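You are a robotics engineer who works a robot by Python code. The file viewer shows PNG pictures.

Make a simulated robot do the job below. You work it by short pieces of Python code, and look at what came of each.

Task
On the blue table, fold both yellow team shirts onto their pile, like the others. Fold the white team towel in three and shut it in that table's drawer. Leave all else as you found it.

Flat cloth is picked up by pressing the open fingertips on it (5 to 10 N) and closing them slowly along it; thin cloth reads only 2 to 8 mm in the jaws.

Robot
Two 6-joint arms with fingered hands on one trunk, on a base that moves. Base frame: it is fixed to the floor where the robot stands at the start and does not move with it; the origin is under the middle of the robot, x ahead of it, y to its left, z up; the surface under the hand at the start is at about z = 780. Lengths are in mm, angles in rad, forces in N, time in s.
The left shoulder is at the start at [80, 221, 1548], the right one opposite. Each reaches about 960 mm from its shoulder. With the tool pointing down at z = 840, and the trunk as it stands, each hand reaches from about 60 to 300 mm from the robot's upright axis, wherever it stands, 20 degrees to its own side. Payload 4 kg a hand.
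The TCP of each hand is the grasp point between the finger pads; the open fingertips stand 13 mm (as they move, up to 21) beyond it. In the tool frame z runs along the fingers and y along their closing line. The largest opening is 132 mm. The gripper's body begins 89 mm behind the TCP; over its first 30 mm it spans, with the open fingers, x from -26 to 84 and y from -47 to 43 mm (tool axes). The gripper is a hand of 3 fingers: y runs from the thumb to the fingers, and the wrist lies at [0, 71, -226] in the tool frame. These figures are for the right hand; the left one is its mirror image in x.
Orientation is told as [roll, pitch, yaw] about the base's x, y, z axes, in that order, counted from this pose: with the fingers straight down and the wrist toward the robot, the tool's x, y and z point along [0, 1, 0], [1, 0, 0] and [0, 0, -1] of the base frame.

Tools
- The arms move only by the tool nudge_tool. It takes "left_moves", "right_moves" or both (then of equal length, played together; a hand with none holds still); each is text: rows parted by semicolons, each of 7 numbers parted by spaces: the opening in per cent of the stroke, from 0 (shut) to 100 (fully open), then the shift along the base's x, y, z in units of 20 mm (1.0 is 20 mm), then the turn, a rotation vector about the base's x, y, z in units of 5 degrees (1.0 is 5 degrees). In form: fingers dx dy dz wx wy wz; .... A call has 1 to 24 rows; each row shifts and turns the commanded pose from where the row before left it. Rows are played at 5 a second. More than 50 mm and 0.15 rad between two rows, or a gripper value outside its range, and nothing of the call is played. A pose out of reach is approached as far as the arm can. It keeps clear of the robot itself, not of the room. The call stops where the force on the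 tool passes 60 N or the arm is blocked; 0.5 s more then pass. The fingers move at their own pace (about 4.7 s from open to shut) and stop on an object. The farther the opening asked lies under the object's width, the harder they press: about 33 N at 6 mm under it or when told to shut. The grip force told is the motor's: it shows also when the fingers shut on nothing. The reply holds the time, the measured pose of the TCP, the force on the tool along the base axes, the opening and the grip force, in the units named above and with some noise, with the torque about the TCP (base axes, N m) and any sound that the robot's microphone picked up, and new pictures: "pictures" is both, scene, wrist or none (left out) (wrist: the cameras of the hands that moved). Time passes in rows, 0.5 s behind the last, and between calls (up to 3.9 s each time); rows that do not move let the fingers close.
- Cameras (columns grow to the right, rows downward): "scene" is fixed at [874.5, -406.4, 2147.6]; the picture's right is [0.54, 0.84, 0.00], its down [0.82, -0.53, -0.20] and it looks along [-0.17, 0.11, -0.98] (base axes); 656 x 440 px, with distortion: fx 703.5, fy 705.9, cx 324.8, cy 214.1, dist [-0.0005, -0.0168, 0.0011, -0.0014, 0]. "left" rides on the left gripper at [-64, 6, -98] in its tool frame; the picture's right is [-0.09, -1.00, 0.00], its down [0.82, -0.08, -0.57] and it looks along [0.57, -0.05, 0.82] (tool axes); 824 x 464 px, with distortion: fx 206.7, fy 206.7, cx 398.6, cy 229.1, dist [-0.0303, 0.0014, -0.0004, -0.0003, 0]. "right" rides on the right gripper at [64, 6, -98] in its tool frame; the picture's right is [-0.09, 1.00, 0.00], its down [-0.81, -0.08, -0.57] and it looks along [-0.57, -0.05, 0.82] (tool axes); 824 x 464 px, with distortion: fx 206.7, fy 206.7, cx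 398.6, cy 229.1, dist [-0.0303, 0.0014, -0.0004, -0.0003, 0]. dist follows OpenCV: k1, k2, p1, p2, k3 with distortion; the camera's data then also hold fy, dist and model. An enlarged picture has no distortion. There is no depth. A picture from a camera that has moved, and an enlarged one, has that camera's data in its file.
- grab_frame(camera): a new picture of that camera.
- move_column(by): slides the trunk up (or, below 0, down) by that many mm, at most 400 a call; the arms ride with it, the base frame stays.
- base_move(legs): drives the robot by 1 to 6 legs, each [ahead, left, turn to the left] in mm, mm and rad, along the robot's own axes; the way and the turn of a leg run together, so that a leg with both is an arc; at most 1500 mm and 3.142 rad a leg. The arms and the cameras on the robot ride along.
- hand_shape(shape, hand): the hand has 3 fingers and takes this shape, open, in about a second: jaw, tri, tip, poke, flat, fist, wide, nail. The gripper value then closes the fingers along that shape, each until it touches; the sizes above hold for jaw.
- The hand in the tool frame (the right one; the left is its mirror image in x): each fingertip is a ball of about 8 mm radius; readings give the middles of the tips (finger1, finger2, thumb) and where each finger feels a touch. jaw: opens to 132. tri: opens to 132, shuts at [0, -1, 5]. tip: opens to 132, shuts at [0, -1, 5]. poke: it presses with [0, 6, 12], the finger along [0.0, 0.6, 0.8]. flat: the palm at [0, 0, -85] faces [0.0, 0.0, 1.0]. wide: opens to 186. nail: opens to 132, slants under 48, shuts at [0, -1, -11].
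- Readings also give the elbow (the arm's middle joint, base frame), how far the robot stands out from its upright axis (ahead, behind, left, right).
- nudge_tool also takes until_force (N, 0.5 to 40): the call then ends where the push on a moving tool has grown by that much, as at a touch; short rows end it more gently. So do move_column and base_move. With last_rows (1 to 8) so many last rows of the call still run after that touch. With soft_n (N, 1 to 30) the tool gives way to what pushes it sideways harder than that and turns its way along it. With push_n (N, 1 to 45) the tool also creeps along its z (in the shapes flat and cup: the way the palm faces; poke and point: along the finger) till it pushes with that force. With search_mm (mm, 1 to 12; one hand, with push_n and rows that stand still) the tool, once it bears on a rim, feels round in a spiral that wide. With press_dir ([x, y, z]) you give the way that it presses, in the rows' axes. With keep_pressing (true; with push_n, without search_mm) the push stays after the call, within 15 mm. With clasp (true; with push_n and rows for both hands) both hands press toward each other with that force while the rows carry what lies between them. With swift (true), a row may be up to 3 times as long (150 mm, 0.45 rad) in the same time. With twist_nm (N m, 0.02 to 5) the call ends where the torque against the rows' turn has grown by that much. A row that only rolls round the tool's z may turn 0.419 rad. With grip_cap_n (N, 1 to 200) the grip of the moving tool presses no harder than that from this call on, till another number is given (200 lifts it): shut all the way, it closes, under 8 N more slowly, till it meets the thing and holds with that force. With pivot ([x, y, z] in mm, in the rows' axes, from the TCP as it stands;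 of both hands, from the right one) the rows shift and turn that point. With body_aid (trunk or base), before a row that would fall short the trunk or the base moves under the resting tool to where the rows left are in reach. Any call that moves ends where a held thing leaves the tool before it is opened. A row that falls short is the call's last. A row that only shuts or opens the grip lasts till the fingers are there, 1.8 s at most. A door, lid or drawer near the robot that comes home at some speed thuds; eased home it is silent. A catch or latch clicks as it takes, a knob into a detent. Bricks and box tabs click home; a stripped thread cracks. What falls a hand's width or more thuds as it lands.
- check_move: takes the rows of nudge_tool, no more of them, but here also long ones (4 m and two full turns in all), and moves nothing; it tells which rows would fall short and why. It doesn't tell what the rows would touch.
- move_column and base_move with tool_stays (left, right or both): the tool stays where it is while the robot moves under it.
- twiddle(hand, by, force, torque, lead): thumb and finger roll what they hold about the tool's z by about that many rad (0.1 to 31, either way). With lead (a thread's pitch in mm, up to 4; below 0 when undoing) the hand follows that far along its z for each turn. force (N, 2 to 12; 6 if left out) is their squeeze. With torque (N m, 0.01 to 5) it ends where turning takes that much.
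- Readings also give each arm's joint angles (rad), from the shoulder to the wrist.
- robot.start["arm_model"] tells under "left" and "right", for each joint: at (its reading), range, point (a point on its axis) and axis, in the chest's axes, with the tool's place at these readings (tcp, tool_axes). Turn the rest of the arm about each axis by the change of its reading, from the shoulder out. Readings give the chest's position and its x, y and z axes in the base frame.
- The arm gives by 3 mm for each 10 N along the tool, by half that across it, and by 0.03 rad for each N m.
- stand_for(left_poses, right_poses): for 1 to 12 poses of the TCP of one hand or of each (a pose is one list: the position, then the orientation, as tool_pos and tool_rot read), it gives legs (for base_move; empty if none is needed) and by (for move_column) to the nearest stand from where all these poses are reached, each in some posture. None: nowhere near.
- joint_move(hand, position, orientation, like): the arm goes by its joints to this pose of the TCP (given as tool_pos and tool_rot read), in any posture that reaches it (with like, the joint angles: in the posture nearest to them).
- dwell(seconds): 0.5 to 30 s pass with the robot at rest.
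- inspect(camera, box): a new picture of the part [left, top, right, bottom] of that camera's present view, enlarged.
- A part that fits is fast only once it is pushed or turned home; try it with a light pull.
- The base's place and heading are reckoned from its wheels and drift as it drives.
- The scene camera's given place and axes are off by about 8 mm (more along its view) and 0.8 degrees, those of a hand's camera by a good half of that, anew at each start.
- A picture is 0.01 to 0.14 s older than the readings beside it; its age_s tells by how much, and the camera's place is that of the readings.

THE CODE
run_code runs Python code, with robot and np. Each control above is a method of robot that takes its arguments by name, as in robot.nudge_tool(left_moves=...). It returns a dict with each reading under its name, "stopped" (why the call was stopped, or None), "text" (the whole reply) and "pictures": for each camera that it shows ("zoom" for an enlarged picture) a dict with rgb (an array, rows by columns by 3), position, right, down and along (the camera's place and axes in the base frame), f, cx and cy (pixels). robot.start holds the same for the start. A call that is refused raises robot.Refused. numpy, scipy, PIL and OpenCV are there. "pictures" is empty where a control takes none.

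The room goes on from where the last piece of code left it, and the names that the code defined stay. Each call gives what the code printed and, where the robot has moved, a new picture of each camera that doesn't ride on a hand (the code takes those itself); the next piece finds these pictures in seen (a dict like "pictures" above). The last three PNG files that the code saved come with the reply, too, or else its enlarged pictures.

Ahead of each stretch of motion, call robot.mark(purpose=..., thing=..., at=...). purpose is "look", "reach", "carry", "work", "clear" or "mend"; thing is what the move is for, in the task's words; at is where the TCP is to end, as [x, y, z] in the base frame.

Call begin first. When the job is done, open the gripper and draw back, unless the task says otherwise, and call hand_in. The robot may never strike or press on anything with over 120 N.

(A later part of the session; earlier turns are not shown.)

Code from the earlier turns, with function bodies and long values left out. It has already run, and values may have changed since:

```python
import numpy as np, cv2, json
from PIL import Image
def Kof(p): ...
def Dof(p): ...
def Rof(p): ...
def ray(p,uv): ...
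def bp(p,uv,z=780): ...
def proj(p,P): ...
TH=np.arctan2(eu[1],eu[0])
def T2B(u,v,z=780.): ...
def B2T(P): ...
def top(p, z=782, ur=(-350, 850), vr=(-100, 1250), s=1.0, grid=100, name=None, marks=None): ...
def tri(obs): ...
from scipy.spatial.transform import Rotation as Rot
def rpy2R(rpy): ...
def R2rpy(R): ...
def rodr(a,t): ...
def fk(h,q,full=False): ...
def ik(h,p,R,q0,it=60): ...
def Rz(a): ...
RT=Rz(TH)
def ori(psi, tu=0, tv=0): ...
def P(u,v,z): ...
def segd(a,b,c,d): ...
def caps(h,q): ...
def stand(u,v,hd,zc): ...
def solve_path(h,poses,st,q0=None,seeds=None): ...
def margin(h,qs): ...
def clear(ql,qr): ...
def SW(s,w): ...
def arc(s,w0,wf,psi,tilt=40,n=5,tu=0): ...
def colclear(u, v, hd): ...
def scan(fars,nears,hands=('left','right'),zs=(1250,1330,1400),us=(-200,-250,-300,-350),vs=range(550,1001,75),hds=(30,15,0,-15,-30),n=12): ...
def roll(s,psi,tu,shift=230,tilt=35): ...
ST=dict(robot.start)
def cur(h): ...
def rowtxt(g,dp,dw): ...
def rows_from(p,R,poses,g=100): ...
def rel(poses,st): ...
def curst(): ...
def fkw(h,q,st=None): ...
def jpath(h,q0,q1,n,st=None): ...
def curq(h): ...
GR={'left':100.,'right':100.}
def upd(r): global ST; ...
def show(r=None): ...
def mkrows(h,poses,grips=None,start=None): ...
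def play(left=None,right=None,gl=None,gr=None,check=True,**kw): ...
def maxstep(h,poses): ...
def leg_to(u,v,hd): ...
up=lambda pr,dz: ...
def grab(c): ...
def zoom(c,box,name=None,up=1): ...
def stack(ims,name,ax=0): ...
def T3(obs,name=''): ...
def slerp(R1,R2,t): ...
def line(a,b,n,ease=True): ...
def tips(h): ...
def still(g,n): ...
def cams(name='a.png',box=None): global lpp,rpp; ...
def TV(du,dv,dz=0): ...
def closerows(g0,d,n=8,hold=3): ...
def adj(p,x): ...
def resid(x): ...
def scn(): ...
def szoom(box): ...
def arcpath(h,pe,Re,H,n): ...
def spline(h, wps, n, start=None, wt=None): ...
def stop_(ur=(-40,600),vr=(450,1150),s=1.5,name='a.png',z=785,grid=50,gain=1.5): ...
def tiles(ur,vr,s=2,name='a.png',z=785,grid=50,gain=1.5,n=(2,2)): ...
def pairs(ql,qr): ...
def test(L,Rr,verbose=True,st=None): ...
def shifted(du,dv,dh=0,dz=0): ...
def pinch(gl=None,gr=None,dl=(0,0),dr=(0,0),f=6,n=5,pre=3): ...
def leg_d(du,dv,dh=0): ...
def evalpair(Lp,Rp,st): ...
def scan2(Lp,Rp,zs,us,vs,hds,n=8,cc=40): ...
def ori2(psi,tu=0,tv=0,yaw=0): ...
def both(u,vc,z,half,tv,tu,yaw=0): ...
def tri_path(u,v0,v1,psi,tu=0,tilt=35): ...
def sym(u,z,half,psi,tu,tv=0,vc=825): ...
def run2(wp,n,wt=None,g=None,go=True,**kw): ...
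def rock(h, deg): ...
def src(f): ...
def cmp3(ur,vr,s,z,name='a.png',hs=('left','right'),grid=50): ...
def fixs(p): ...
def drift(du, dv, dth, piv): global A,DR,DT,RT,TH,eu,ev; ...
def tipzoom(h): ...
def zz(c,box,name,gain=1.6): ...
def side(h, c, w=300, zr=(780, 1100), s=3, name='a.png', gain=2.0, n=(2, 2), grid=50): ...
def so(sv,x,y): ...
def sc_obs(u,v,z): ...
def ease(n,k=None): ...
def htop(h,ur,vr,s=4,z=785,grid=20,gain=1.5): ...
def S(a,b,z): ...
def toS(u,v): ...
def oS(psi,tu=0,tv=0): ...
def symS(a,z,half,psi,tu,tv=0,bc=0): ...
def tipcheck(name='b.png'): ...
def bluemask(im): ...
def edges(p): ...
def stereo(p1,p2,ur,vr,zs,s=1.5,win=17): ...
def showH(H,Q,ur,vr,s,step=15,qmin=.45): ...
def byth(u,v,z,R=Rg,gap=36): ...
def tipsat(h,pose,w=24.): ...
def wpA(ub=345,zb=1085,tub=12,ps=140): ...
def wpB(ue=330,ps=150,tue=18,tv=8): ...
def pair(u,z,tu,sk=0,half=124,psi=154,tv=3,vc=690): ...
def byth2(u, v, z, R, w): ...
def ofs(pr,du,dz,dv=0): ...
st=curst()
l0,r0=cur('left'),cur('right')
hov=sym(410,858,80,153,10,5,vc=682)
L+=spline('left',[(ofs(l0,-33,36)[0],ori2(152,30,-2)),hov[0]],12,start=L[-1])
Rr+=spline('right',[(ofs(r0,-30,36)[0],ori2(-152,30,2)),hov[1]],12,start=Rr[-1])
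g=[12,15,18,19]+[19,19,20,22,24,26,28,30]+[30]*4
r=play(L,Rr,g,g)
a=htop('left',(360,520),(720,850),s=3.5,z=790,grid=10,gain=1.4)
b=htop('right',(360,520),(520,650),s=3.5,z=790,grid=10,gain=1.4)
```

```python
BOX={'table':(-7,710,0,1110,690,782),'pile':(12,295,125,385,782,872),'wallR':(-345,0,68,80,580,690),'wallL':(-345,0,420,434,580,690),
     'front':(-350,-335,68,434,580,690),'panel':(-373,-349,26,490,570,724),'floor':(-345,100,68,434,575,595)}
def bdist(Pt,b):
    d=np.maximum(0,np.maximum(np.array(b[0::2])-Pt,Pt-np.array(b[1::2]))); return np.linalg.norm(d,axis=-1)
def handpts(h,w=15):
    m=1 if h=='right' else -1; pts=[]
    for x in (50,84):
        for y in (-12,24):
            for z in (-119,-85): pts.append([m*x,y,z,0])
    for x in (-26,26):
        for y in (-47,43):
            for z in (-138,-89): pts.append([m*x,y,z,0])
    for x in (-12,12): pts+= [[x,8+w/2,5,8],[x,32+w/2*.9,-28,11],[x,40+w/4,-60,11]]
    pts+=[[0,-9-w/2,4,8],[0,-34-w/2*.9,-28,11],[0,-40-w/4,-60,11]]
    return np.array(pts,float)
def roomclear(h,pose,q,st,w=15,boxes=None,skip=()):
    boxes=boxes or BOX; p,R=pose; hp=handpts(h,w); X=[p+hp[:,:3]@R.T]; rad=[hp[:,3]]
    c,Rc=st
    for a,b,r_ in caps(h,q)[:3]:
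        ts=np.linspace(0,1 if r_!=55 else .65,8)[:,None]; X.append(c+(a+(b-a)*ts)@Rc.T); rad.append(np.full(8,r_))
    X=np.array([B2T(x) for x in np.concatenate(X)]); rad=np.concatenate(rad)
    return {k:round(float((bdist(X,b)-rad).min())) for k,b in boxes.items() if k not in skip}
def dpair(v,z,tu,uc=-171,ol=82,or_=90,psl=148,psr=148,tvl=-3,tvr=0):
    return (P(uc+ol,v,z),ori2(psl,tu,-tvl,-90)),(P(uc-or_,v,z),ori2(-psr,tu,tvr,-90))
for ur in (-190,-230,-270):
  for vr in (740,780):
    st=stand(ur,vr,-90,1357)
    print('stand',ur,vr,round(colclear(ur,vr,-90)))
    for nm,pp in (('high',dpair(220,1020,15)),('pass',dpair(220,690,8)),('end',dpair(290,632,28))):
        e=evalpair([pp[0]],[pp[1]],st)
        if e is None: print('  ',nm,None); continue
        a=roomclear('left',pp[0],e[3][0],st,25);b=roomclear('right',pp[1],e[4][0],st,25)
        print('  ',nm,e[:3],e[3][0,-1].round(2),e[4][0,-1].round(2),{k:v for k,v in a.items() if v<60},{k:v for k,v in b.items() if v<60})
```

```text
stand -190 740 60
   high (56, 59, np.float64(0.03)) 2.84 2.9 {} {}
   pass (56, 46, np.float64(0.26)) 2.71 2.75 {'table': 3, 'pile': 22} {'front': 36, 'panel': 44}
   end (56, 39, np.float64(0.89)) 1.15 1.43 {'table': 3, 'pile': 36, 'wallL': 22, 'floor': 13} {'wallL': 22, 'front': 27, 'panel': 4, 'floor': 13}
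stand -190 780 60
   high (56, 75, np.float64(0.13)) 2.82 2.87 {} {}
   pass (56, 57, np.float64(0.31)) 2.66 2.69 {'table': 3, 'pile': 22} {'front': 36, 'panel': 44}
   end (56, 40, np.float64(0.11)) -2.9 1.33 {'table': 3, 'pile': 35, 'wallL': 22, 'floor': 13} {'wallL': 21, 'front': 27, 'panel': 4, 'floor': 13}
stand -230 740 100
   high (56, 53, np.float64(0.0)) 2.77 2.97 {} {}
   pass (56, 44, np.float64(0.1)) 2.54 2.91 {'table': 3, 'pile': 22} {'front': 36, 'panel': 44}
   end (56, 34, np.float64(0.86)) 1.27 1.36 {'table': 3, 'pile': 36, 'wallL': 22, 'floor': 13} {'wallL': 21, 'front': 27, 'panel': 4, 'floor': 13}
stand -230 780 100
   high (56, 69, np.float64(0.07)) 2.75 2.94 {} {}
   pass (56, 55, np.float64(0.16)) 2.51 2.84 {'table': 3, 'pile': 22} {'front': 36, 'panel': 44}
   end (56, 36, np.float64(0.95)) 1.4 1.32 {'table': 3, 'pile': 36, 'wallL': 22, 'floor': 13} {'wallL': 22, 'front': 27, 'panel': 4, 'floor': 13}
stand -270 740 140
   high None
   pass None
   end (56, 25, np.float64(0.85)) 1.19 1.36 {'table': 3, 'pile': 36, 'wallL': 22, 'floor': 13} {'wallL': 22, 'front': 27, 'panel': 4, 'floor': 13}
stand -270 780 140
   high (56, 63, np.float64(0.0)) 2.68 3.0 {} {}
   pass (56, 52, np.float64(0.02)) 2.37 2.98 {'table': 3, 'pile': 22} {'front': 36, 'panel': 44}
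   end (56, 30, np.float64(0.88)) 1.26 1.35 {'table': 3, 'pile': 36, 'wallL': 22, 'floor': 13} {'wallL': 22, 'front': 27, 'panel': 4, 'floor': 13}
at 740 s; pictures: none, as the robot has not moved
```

```python
def dpair(v,z,tu,uc=-171,ol=78,or_=82,psl=158,psr=142,tvl=-3,tvr=3,dy=0):
    yw=-90+dy; c,s=np.cos(np.radians(yw)),np.sin(np.radians(yw))
    return (P(uc-ol*s,v+ol*c,z),ori2(psl,tu,-tvl,yw)),(P(uc+or_*s,v-or_*c,z),ori2(-psr,tu,tvr,yw))
def rep(pp,st,nm,w=25):
    e=evalpair([pp[0]],[pp[1]],st)
    if e is None: print('  ',nm,None); return
    a=roomclear('left',pp[0],e[3][0],st,w);b=roomclear('right',pp[1],e[4][0],st,w)
    print('  ',nm,e[0],e[1],e[3][0,[3,5,6]].round(2),e[4][0,[3,5,6]].round(2),{k:v for k,v in a.items() if v<50},{k:v for k,v in b.items() if v<50})
for ur,vr,zc in ((-230,780,1357),(-230,800,1357),(-230,780,1240),(-230,820,1240),(-260,800,1200)):
    st=stand(ur,vr,-90,zc); print('stand',ur,vr,zc)
    rep(dpair(200,1020-(1357-zc),15),st,'high'); rep(dpair(200,690,8),st,'pass'); rep(dpair(280,636,24),st,'end')
```

```text
stand -230 780 1357
   high 50 81 [ 2.14 -1.45  2.91] [ 2.04 -1.41  2.83] {} {}
   pass 50 66 [ 1.32 -0.63  2.82] [ 1.2  -0.62  2.56] {'table': 4, 'pile': 23} {'front': 39, 'panel': 47}
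   end None
stand -230 800 1357
   high 50 91 [ 2.07 -1.42  2.9 ] [ 1.98 -1.39  2.82] {} {}
   pass 50 78 [ 1.25 -0.61  2.8 ] [ 1.12 -0.6   2.53] {'table': 4, 'pile': 23} {'front': 39, 'panel': 47}
   end 50 41 [ 1.29 -0.1   2.96] [ 1.19 -0.13  2.27] {'table': 4, 'pile': 38, 'wallL': 39, 'floor': 19} {'wallL': 42, 'front': 30, 'panel': 11, 'floor': 19}
stand -230 780 1240
   high 50 81 [ 2.14 -1.45  2.91] [ 2.04 -1.41  2.83] {'table': 40} {}
   pass 50 61 [ 1.69 -0.97  2.87] [ 1.59 -0.96  2.72] {'table': 4, 'pile': 23} {'front': 39, 'panel': 47}
   end 50 40 [ 1.79 -0.45  2.97] [ 1.71 -0.47  2.78] {'table': 4, 'pile': 38, 'wallL': 39, 'floor': 19} {'wallL': 42, 'front': 30, 'panel': 11, 'floor': 19}
stand -230 820 1240
   high 50 101 [ 2.01 -1.4   2.9 ] [ 1.91 -1.37  2.8 ] {} {}
   pass 50 81 [ 1.56 -0.95  2.85] [ 1.45 -0.93  2.68] {'table': 4, 'pile': 23} {'front': 39, 'panel': 47}
   end 50 41 [ 1.7  -0.46  2.9 ] [ 1.61 -0.48  2.67] {'table': 4, 'pile': 38, 'wallL': 39, 'floor': 19} {'wallL': 42, 'front': 30, 'panel': 11, 'floor': 19}
stand -260 800 1200
   high 50 87 [ 2.09 -1.43  2.85] [ 1.94 -1.37  2.86] {'table': 16} {}
   pass 50 70 [ 1.74 -1.09  2.8 ] [ 1.59 -1.03  2.8 ] {'table': 2, 'pile': 23} {'front': 39, 'panel': 47}
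   end 50 38 [ 1.88 -0.57  2.75] [ 1.75 -0.58  2.9 ] {'table': -14, 'pile': 38, 'wallL': 39, 'floor': 19} {'wallL': 42, 'front': 30, 'panel': 11, 'floor': 19}
at 740 s; pictures: none, as the robot has not moved
```

```python
def handpts(h,w=15):
    m=1 if h=='right' else -1; pts=[]
    for x in (54,84):
        for y in (-8,20):
            for z in (-119,-90): pts.append([m*x,y,z,0])
    for x in (-26,26):
        for y in (-47,43):
            for z in (-138,-89): pts.append([m*x,y,z,0])
    for x in (-12,12): pts+= [[x,8+w/2,5,8],[x,32+w/2*.9,-28,11],[x,40+w/4,-60,11]]
    pts+=[[0,-9-w/2,4,8],[0,-34-w/2*.9,-28,11],[0,-40-w/4,-60,11]]
    return np.array(pts,float)
st=stand(-230,800,-90,1250)
kw=dict(ol=72,or_=82,psl=144,psr=144,tvl=-4,tvr=3)
rep(dpair(200,690,8,**kw),st,'pass'); rep(dpair(280,636,24,**kw),st,'end')
def byfing(u,v,z,R,w):   # TCP such that the middle of the two fingertips is over (u,v)
    yv=(RT.T@R)[:,1]; k=8+w/2; zv=(RT.T@R)[:,2]
    return (P(u-yv[0]*k-5*zv[0],v-yv[1]*k-5*zv[1],z),R)
RL=ori2(152,6.2,-3.3); RR=ori2(-152,6.2,3.3)
g3L=byfing(379.5,761,804,RL,50); g3R=byfing(382,591,804,RR,50)
print(B2T(g3L[0]).round(),B2T(g3R[0]).round(),[B2T(x).round(1) for x in tipsat('left',g3L,50)],[B2T(x).round(1) for x in tipsat('right',g3R,50)])
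run2([(g3L,g3R)],6,go=False)
```

```text
pass 42 69 [ 1.58 -1.01  2.56] [ 1.5  -0.91  2.74] {'table': 20, 'pile': 25} {'front': 39, 'panel': 48}
   end 42 40 [ 1.71 -0.52  2.44] [ 1.63 -0.43  2.8 ] {'table': 19, 'pile': 39, 'wallL': 42, 'floor': 19} {'wallL': 41, 'front': 31, 'panel': 12, 'floor': 19}
[408. 746. 804.] [410. 606. 804.] [array([385.2, 771.6, 795. ]), array([373.8, 750.4, 795. ]), array([438. , 729.7, 804.2])] [array([387.7, 580.4, 795. ]), array([376.3, 601.6, 795. ]), array([440.5, 622.3, 804.2])]
err 0.2 0.2 clear 42 42 margins [1.53 1.06 0.55 2.72 0.96 0.03] [1.6  1.05 0.55 2.66 0.95 0.11]
((np.float64(11.93809317490804), np.float64(0.01549095331385382)), (np.float64(11.281747964248524), np.float64(0.015158745545180057)))
at 740 s; pictures: none, as the robot has not moved
```

```python
g3L=byfing(381,774,805,RL,50); g3R=byfing(383,578,805,RR,50)
robot.mark(purpose='reach',thing='white team towel',at=[float(x) for x in g3L[0]])
r=run2([(g3L,g3R)],6,g=38)
r=upd(robot.nudge_tool(left_moves=still(38,3),right_moves=still(38,3),push_n=10)); show(r)
print(tips('left').round(1),tips('right').round(1))
cams('a.png',[290,110,530,290])
```

```text
err 0.2 0.2 clear 68 42 margins [1.57 1.06 0.55 2.7  0.96 0.05] [1.62 1.05 0.55 2.63 0.95 0.12]
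left T [409.3 759.2 804.4] z [ 0.11 -0.06 -0.99] y [-0.87  0.47 -0.13] F [0.1, 0.6, 0.4] w 49.3 ff 0.1 q [-0.3  -0.09  0.    1.89  0.17 -0.99  2.92]
right T [411.4 593.1 805.1] z [ 0.11  0.06 -0.99] y [-0.87 -0.47 -0.13] F [-0.1, 0.2, 0.8] w 49.1 ff 0.0 q [-0.23 -0.09  0.    1.89  0.23 -1.01  2.83]
robot [ -90.  687. 1357.] -0.4 t 741.4 stopped None
   left joints allow a turn about the tool's z of [1.745, 0.0]
   right joints allow a turn about the tool's z of [0.0, -1.745]
   stops so far 1
left T [409.9 758.7 798.5] z [ 0.11 -0.06 -0.99] y [-0.87  0.47 -0.12] F [-0.8, 1.7, 11.2] w 50.2 ff 0.1 q [-0.3  -0.08  0.    1.86  0.17 -0.97  2.92]
right T [412.6 593.6 798.1] z [ 0.11  0.06 -0.99] y [-0.87 -0.47 -0.13] F [-1.1, -0.2, 7.8] w 49.5 ff 0.1 q [-0.23 -0.09  0.    1.87  0.24 -0.98  2.83]
robot [ -90.  687. 1357.] -0.4 t 742.7 stopped None
   left_mean force [0.08, 1.46, 5.56]
   left_touch [[-11.6, 32.8, 14.1], [11.3, 31.6, 14.5], None]
   right_mean force [-0.6, -0.44, 3.77]
   right_touch [[12.0, 31.9, 13.7], [-11.1, 31.9, 14.0], None]
   left joints allow a turn about the tool's z of [1.92, 0.0]
   right joints allow a turn about the tool's z of [0.0, -1.745]
   stops so far 1
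[[387.2 784.2 788.8]
 [376.7 763.2 789.9]
 [439.7 742.2 799.3]] [[391.  568.1 788.8]
 [378.7 589.2 789.2]
 [442.8 610.  797.9]]
at 743 s; pictures: scene, a.png
```

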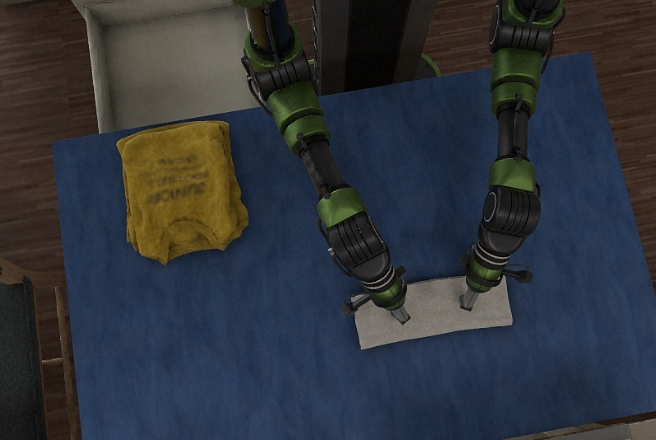

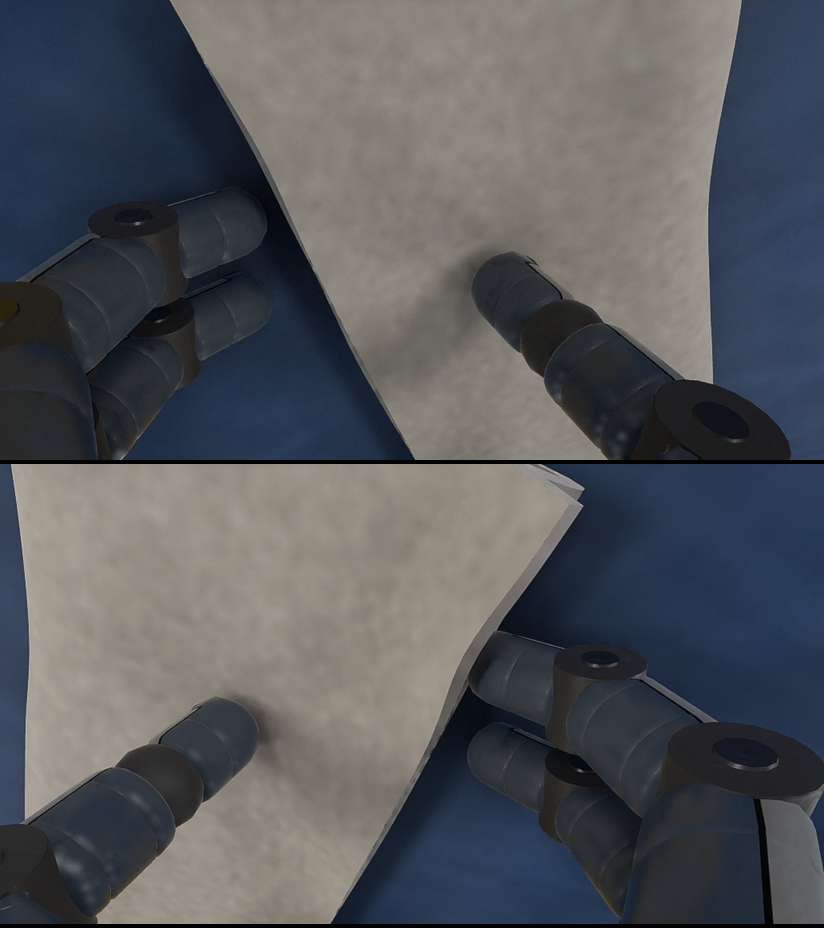

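```python
a={}
for h,sg in (('left',-1),('right',1)):
    p,R=cur(h); q,Q=rock(h,1.8); rv=Rot.from_matrix(Q@R.T).as_rotvec()
    rows=[rowtxt(38,q-p,rv),still(38,1)]
    for g in np.linspace(38,12,7)[1:]: rows.append(rowtxt(g,TV(-14,sg*7.5,-2.5)/6,[0,0,0]))
    rows+=['6 0 0 0 0 0 0']+['0 0 0 0 0 0 0']*3
    a[h+'_moves']='; '.join(rows)
r=upd(robot.nudge_tool(**a,push_n=10)); GR['left']=GR['right']=0; show(r)
cams('a.png',[260,60,560,300])
im=tiles((330,600),(480,880),s=2.2,name='b.png',z=795,grid=50,gain=1.4)
```

```text
left T [399.3 751.  795. ] z [ 0.09 -0.05 -0.99] y [-0.87  0.47 -0.1 ] F [4.0, 0.9, 11.0] w 17.8 ff 32.9 q [-0.34 -0.09  0.    1.87  0.13 -0.98  2.96]
right T [401.  601.  794.8] z [ 0.09  0.04 -0.99] y [-0.88 -0.47 -0.1 ] F [2.0, -1.8, 10.1] w 19.1 ff 32.9 q [-0.27 -0.1   0.    1.88  0.19 -1.    2.88]
robot [ -90.  687. 1357.] -0.4 t 745.2 stopped None
   left_mean force [4.01, 0.44, 11.16]
   right_mean force [1.57, -2.43, 11.45]
   left joints allow a turn about the tool's z of [1.92, 0.0]
   right joints allow a turn about the tool's z of [0.0, -1.745]
   stops so far 1
at 745 s; pictures: scene, a.png, b.png
```

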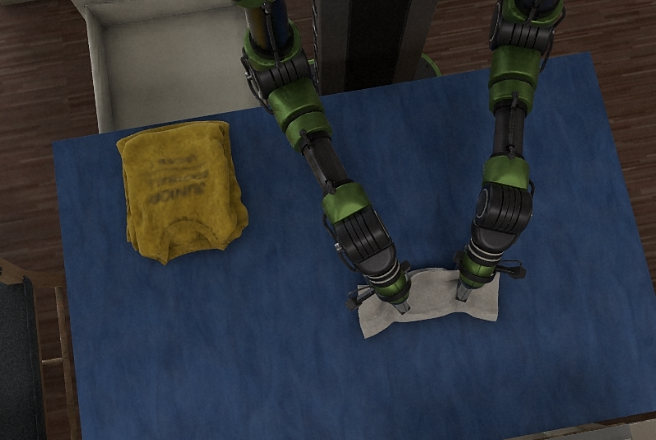

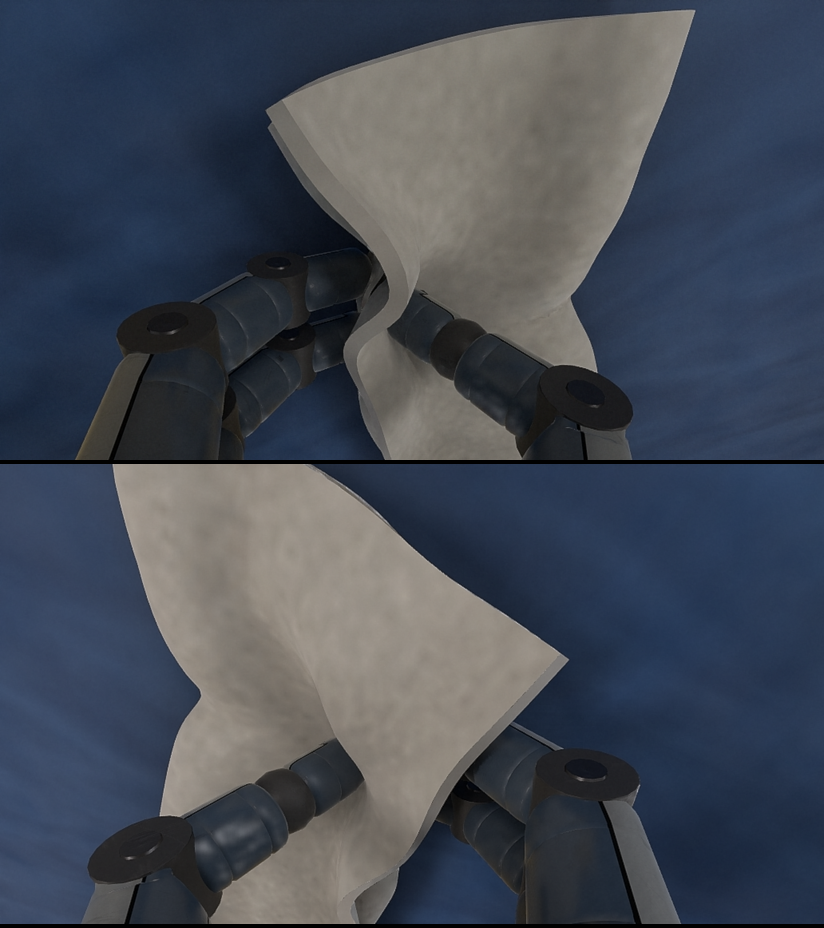

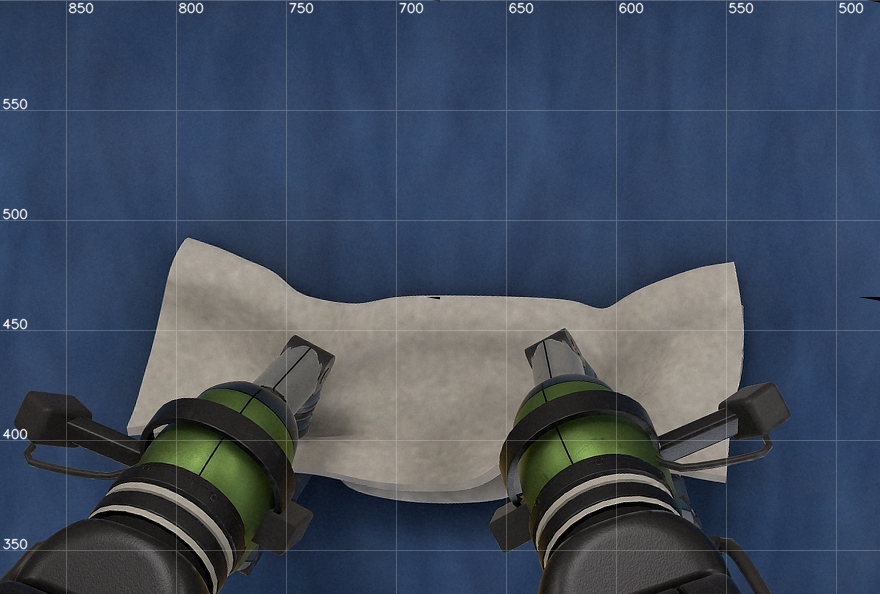

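```python
def cpair(u,z,tu,vc,ol=73,or_=81,psl=146,psr=146,tvl=0,tvr=5):
    return (P(u,vc+ol,z),ori2(psl,tu,-tvl)),(P(u,vc-or_,z),ori2(-psr,tu,tvr))
wp=[cpair(415,860,10,682,72,80,150,150,3,4),cpair(485,1010,18,725)]
robot.mark(purpose='carry',thing='white team towel',at=[float(x) for x in P(-99,280,636)])
r=run2(wp,14,g=0)
cams('a.png',[230,40,590,340])
zz('scene',[370,240,590,400],'b.png',1.6)
```

```text
err 0.4 0.3 clear 51 42 margins [1.53 1.07 0.42 2.65 0.62 0.05] [1.57 1.06 0.45 2.63 0.69 0.14]
left T [ 482.8  797.9 1004.3] z [ 0.3   0.   -0.96] y [-0.79  0.56 -0.24] F [0.0, 0.4, 0.0] w 16.6 ff 33.1 q [-0.19  0.17  0.    2.17  0.21 -1.4   2.75]
right T [ 483.2  643.8 1005.3] z [ 0.3   0.08 -0.95] y [-0.78 -0.56 -0.29] F [-0.9, -0.2, 0.6] w 18.5 ff 33.0 q [-0.31  0.2   0.    2.12  0.19 -1.33  2.85]
robot [ -90.  687. 1357.] -0.4 t 748.7 stopped None
   left joints allow a turn about the tool's z of [1.222, -0.175]
   right joints allow a turn about the tool's z of [0.0, -1.396]
   stops so far 1
at 749 s; pictures: scene, a.png, b.png
```

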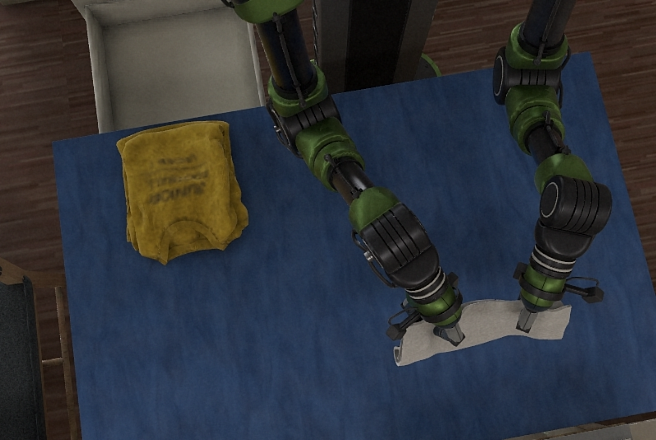

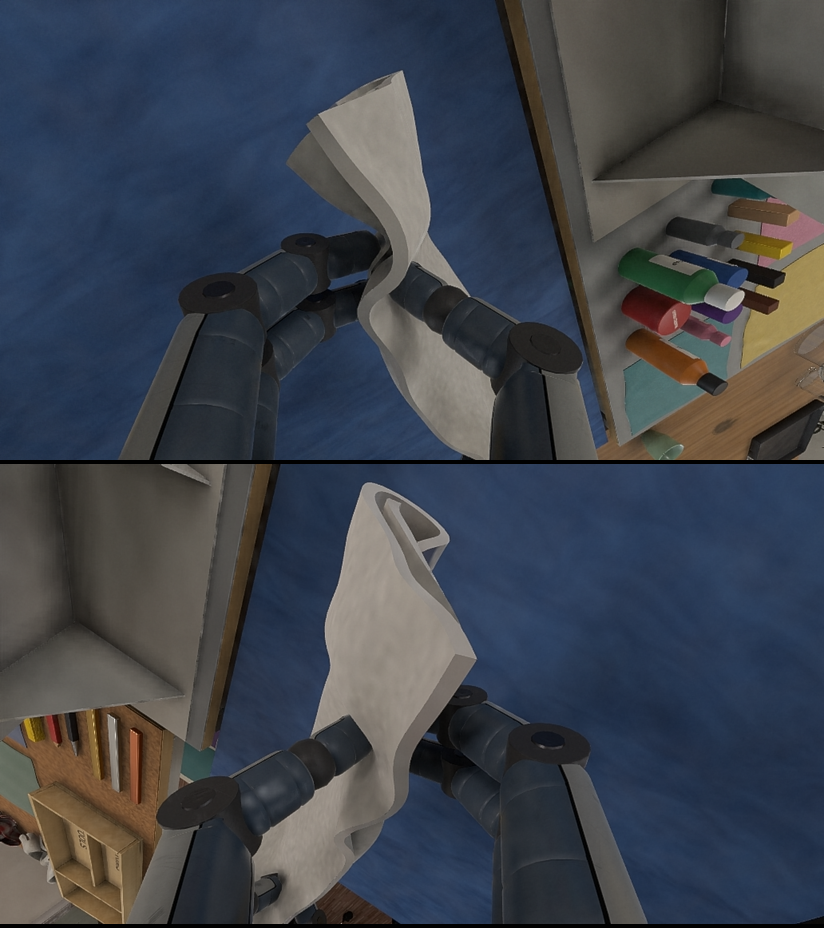

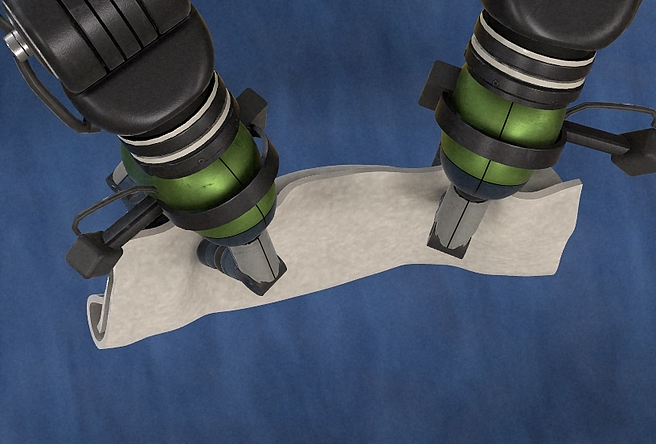

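```python
pr=zz('right',[350,40,470,200],'a.png',1.5)
pl=zz('left',[310,70,450,230],'b.png',1.5)
ps=zz('scene',[380,310,450,375],'c.png',1.7)
```

```text
at 749 s; pictures: a.png, b.png, c.png
```

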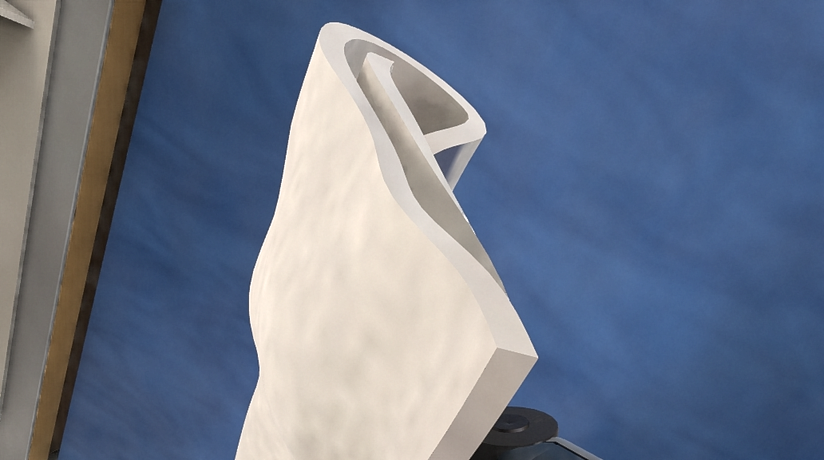

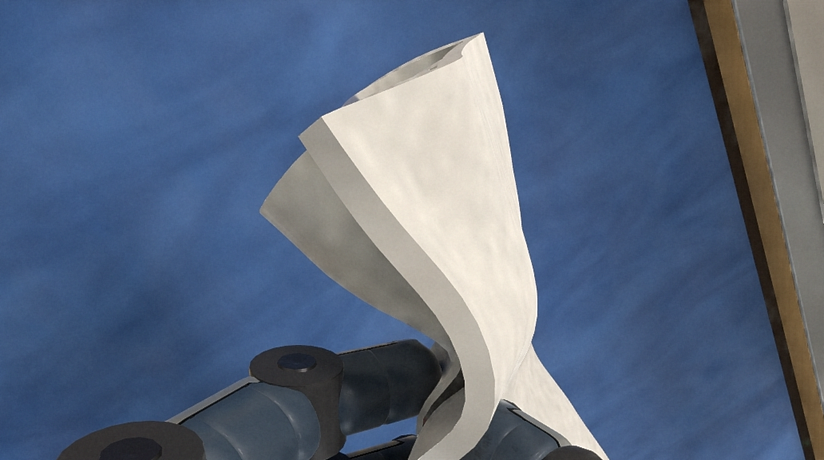

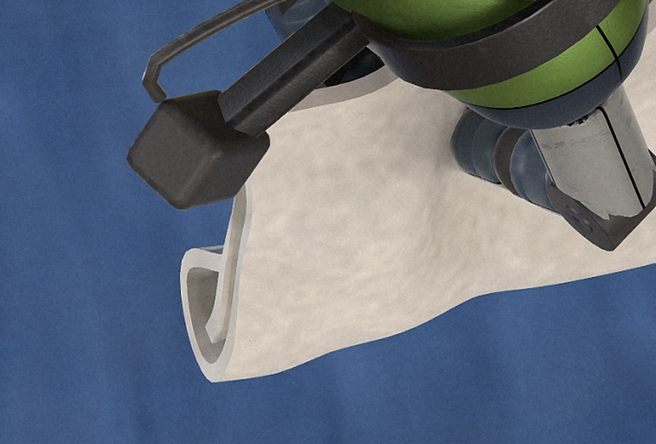

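```python
leg=leg_to(-214,790,-90); print(leg)
x,y,h0=ST['robot x, y, heading']
for t in np.linspace(0.001,1,7):
    th=leg[2]*t; Vm=np.array([[np.sin(th),-(1-np.cos(th))],[1-np.cos(th),np.sin(th)]])/th
    d=Vm@(np.array(leg[:2])*t); q=np.array([x,y,0])+Rz(h0)@np.r_[d,0]; T=B2T(q); hd=np.degrees(h0+th-TH)
    print(T[:2].round(),round(hd),round(colclear(T[0],T[1],hd)))
ST0=dict(ST)
r=upd(robot.base_move(legs=[leg])); show(r)
sp=scn(); Image.fromarray(sp['rgb']).resize((1312,880),Image.BICUBIC).save('s.png')
cams('a.png')
```

```text
[-177.74609495310557, -16.834214668439756, -1.563102458823922]
[-91. 687.] -1 98
[-120.  688.] -15 124
[-148.  697.] -30 152
[-173.  713.] -45 137
[-194.  735.] -60 121
[-207.  761.] -75 102
[-214.  790.] -90 84
left T [-103.   221.6 1004.4] z [ 0.   -0.3  -0.95] y [ 0.55  0.8  -0.25] F [0.0, 0.2, 0.2] w 15.3 ff 33.0 q [-0.19  0.17  0.    2.17  0.21 -1.4   2.75]
right T [-256.7  220.  1005.3] z [ 0.08 -0.3  -0.95] y [-0.57  0.77 -0.29] F [0.6, -0.2, 0.1] w 17.5 ff 33.2 q [-0.31  0.2   0.    2.12  0.19 -1.33  2.85]
robot [-216.  793. 1357.] -90.1 t 753.5 stopped None
   stops so far 1
at 753 s; pictures: scene, s.png, a.png
```

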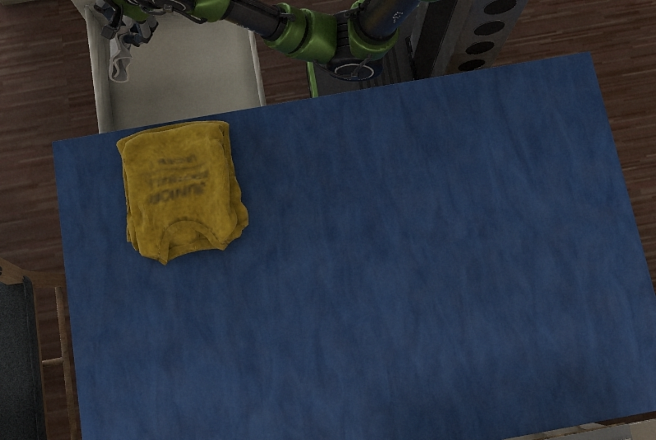

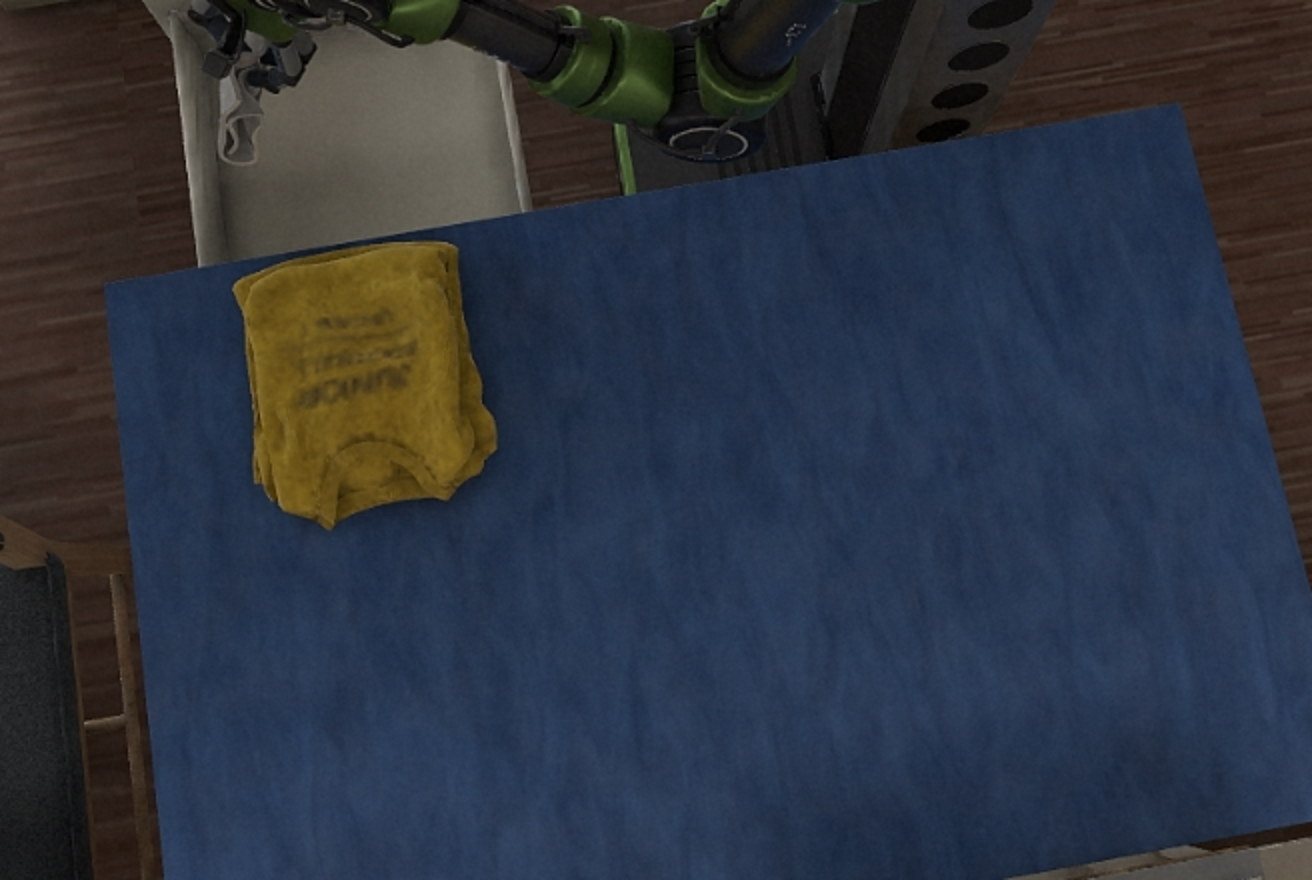

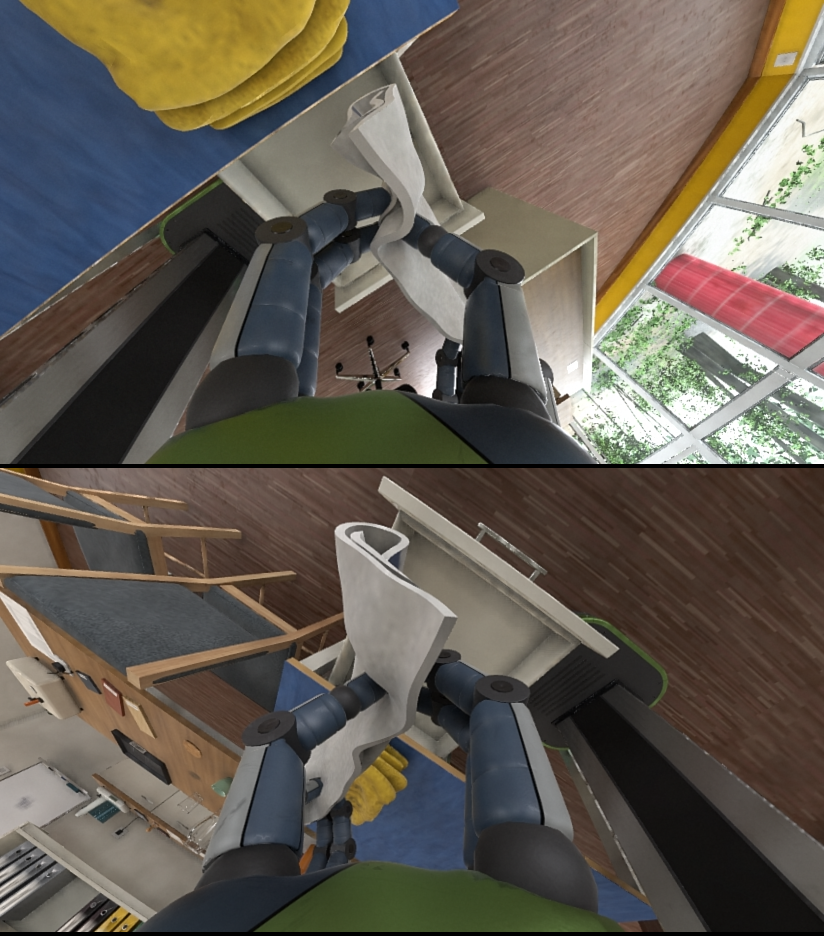

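```python
a=htop('left',(-120,80),(-30,560),s=2,z=781.5,grid=20,gain=1.2); Image.fromarray(a).save('a.png')
b=htop('right',(-470,-250),(-20,540),s=2,z=724,grid=20,gain=1.2); Image.fromarray(b).save('b.png')
ps=zz('scene',[90,0,170,100],'c.png',1.7)
```

```text
at 753 s; pictures: a.png, b.png, c.png
```

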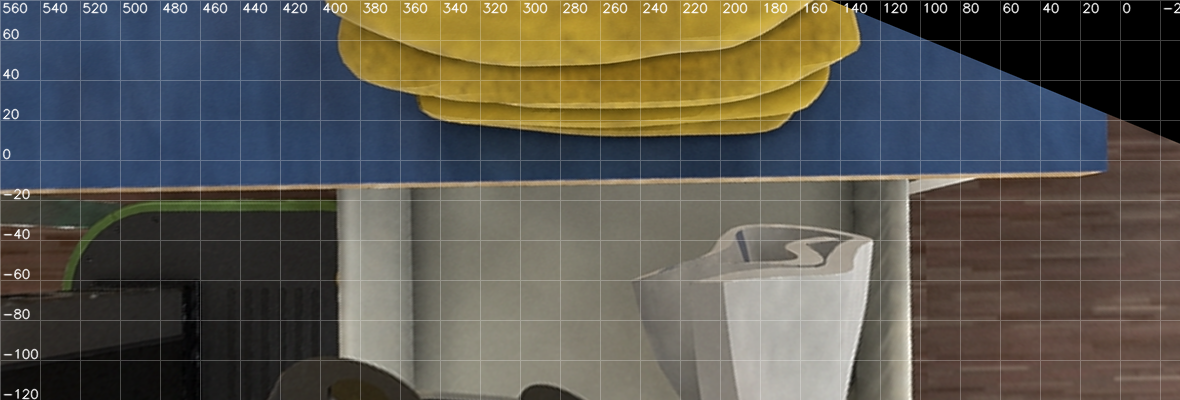

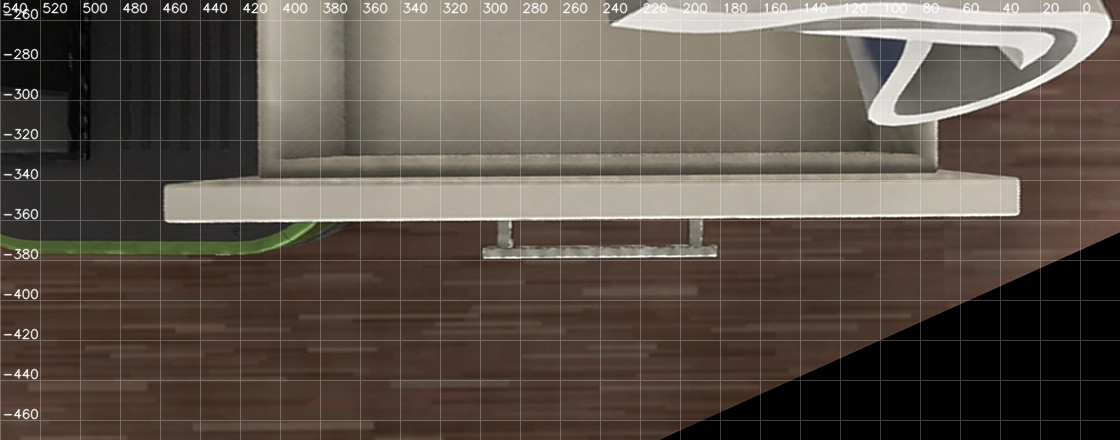

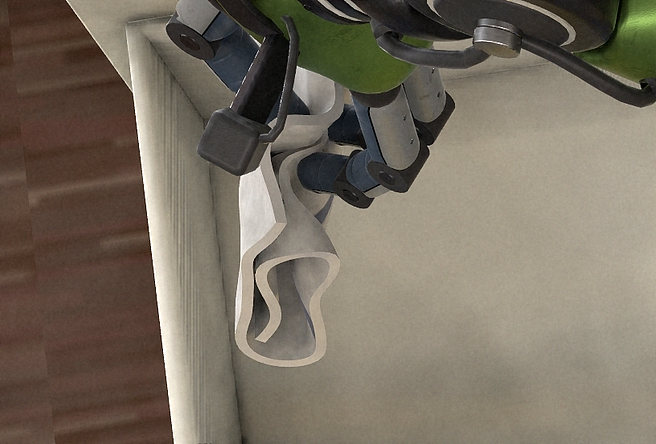

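```python
pl=zz('left',[320,170,500,320],'a.png',1.3)
pr=zz('right',[360,0,630,200],'b.png',1.3)
pl2=zz('left',[200,40,470,230],'c.png',1.3)
```

```text
at 753 s; pictures: a.png, b.png, c.png
```

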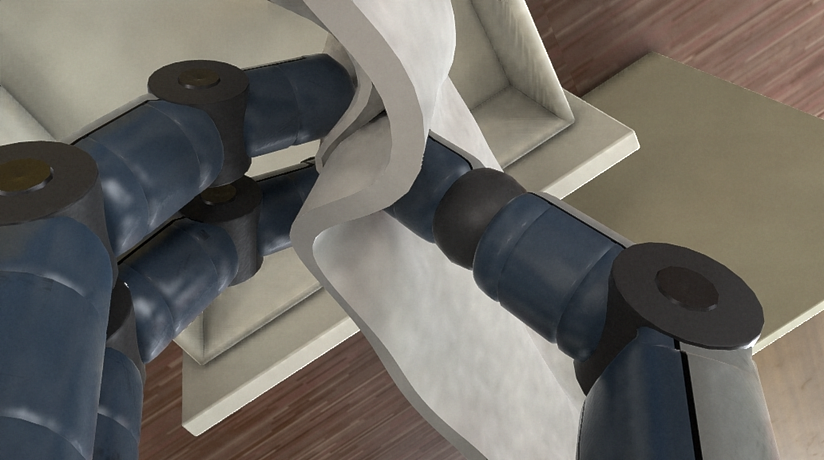

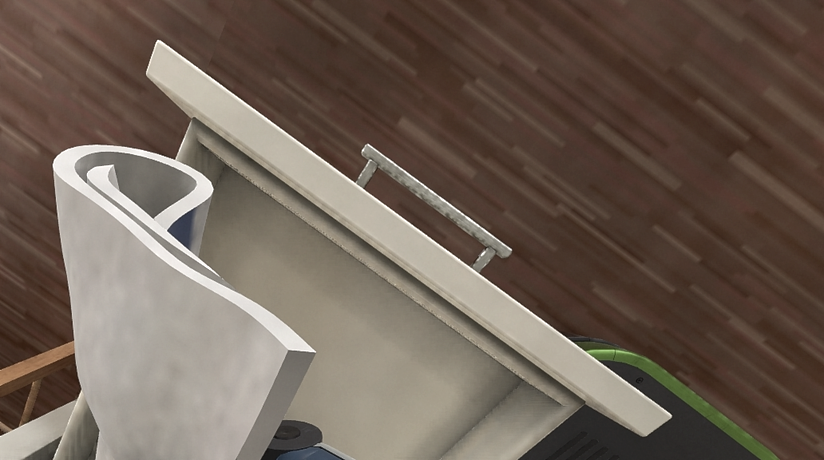

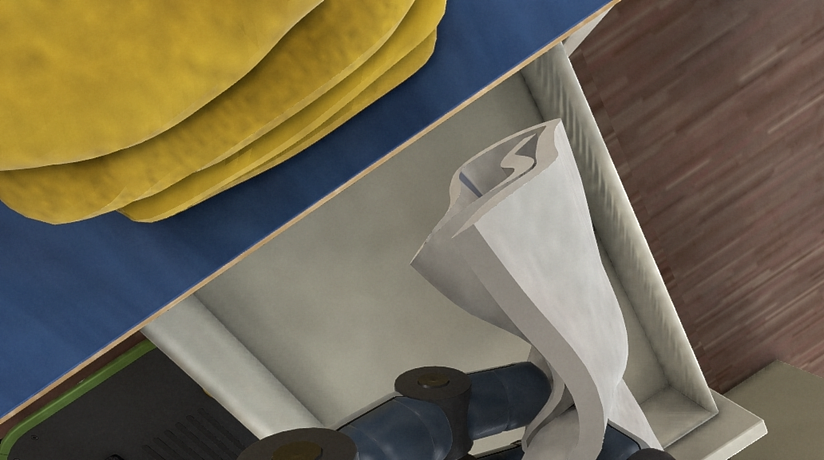

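```python
T3([(pl,(634,131)),(pr,(147,74))],'panel top inner, far')
T3([(pl,(639,146)),(pr,(159,40))],'panel top outer, far')
T3([(pl,(183,425)),(pr,(644,436))],'panel top inner, near')
T3([(pl,(195,435)),(pr,(671,418))],'panel top outer, near')
T3([(pl,(575,122)),(pr,(192,118))],'wall top outer far')
T3([(pl,(202,364)),(pr,(585,404))],'wall top outer near')
T3([(pl,(511,86)),(pr,(222,166))],'floor corner far')
print([B2T(np.array(p['position'])).round() for p in (pl,pr)])
```

```text
panel top inner, far [-338.1   47.8  747.4] [3.8 3.8]
panel top outer, far [-355.    46.6  744.5] [3.8 3.8]
panel top inner, near [-341.5  444.4  748.8] [1.9 1.9]
panel top outer, near [-357.1  445.6  747.4] [1.5 1.5]
wall top outer far [-335.5   68.3  702. ] [4.5 4.5]
wall top outer near [-338.5  424.8  701.5] [1.5 1.5]
floor corner far [-323.8   78.8  618.9] [5.1 5.1]
[array([ -46.,  221., 1107.]), array([-321.,  217., 1103.])]
at 753 s; pictures: none, as the robot has not moved
```

```python
BOX={'table':(-11,710,0,1110,740,782),'pile':(12,295,125,385,782,872),'wallR':(-339,0,68,79,600,702),'wallL':(-339,0,413,425,600,702),
     'front':(-339,-326,68,425,600,702),'panel':(-357,-339,46,446,590,748),'floor':(-339,100,68,425,595,615)}
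def dp(v,z,tu,ul=-99,ur=-248,psl=144,psr=142,tvl=-5,tvr=2):
    return (P(ul,v,z),ori2(psl,tu,-tvl,-90)),(P(ur,v,z),ori2(-psr,tu,tvr,-90))
def pathrep(L,Rr,st,w=18,q0=(None,None)):
    out={}
    qs={}
    for h,pp,q in (('left',L,q0[0]),('right',Rr,q0[1])):
        if not pp: continue
        qq,e=solve_path(h,pp,st,curq(h) if q is None else q); qs[h]=qq; m={}
        for p_,q_ in zip(pp,qq):
            for k,v in roomclear(h,p_,q_,st,w).items(): m[k]=min(m.get(k,1e9),v)
        print(h,'err',round(e,1),'marg',margin(h,qq).round(2),'j6max',qq[:,5].max().round(2),{k:v for k,v in m.items() if v<60})
    if len(qs)==2: print('mutual',np.round(clear(qs['left'],qs['right'])))
for dz in (-90,-110,-130):
    st=stand(-216,793,-90.1,1357+dz)
    s0=up(cur('left'),dz),up(cur('right'),dz)
    wp=[dp(212,800,18),dp(212,715,18),dp(240,680,21),dp(278,650,25)]
    L=spline('left',[w[0] for w in wp],20,start=s0[0]);Rr=spline('right',[w[1] for w in wp],20,start=s0[1])
    print(dz); pathrep(L,Rr,st)
```

```text
-90
left err 0.3 marg [1.59 0.95 0.43 2.65 0.63 0.26] j6max -0.47 {'table': 16, 'pile': 30, 'wallL': 38, 'floor': 14}
right err 0.3 marg [1.43 1.01 0.48 2.63 0.7  0.16] j6max -0.42 {'wallL': 38, 'front': 28, 'panel': 9, 'floor': 14}
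mutual [33. 40.]
-110
left err 0.3 marg [1.59 0.94 0.43 2.65 0.63 0.26] j6max -0.53 {'table': 16, 'pile': 30, 'wallL': 38, 'floor': 14}
right err 0.4 marg [1.43 1.01 0.48 2.64 0.7  0.16] j6max -0.48 {'wallL': 38, 'front': 28, 'panel': 9, 'floor': 14}
mutual [33. 40.]
-130
left err 0.3 marg [1.59 0.94 0.43 2.65 0.63 0.26] j6max -0.58 {'table': 3, 'pile': 29, 'wallL': 38, 'floor': 14}
right err 0.4 marg [1.43 1.   0.48 2.65 0.7  0.16] j6max -0.54 {'wallL': 38, 'front': 28, 'panel': 9, 'floor': 14}
mutual [33. 41.]
at 753 s; pictures: none, as the robot has not moved
```

```python
r=upd(robot.move_column(by=-100))
r=run2([dp(212,845,18)],5,g=0)
a=htop('left',(-120,60),(60,420),s=2.5,z=781.5,grid=20,gain=1.2); 
b=htop('right',(-400,-250),(60,420),s=2.5,z=748,grid=20,gain=1.2); Image.fromarray(np.concatenate([a,b],0)).save('b.png')
cams('a.png')
```

```text
err 0.3 0.4 clear 33 59 margins [1.65 1.27 0.43 2.66 0.64 0.26] [1.53 1.3  0.48 2.67 0.7  0.17]
left T [-98.8 212.1 844.4] z [ 0.08 -0.3  -0.95] y [ 0.58  0.79 -0.2 ] F [0.3, -0.2, 0.7] w 14.8 ff 33.4 q [-0.22  0.11  0.    2.05  0.16 -1.24  2.67]
right T [-247.6  212.   844. ] z [ 0.04 -0.31 -0.95] y [-0.61  0.74 -0.26] F [0.3, -0.1, 0.6] w 17.1 ff 32.7 q [-0.35  0.15  0.    1.98  0.17 -1.17  2.77]
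robot [-216.  793. 1257.] -90.1 t 757.0 stopped None
   left joints allow a turn about the tool's z of [1.222, -0.175]
   right joints allow a turn about the tool's z of [0.175, -1.396]
   stops so far 1
at 757 s; pictures: scene, b.png, a.png
```

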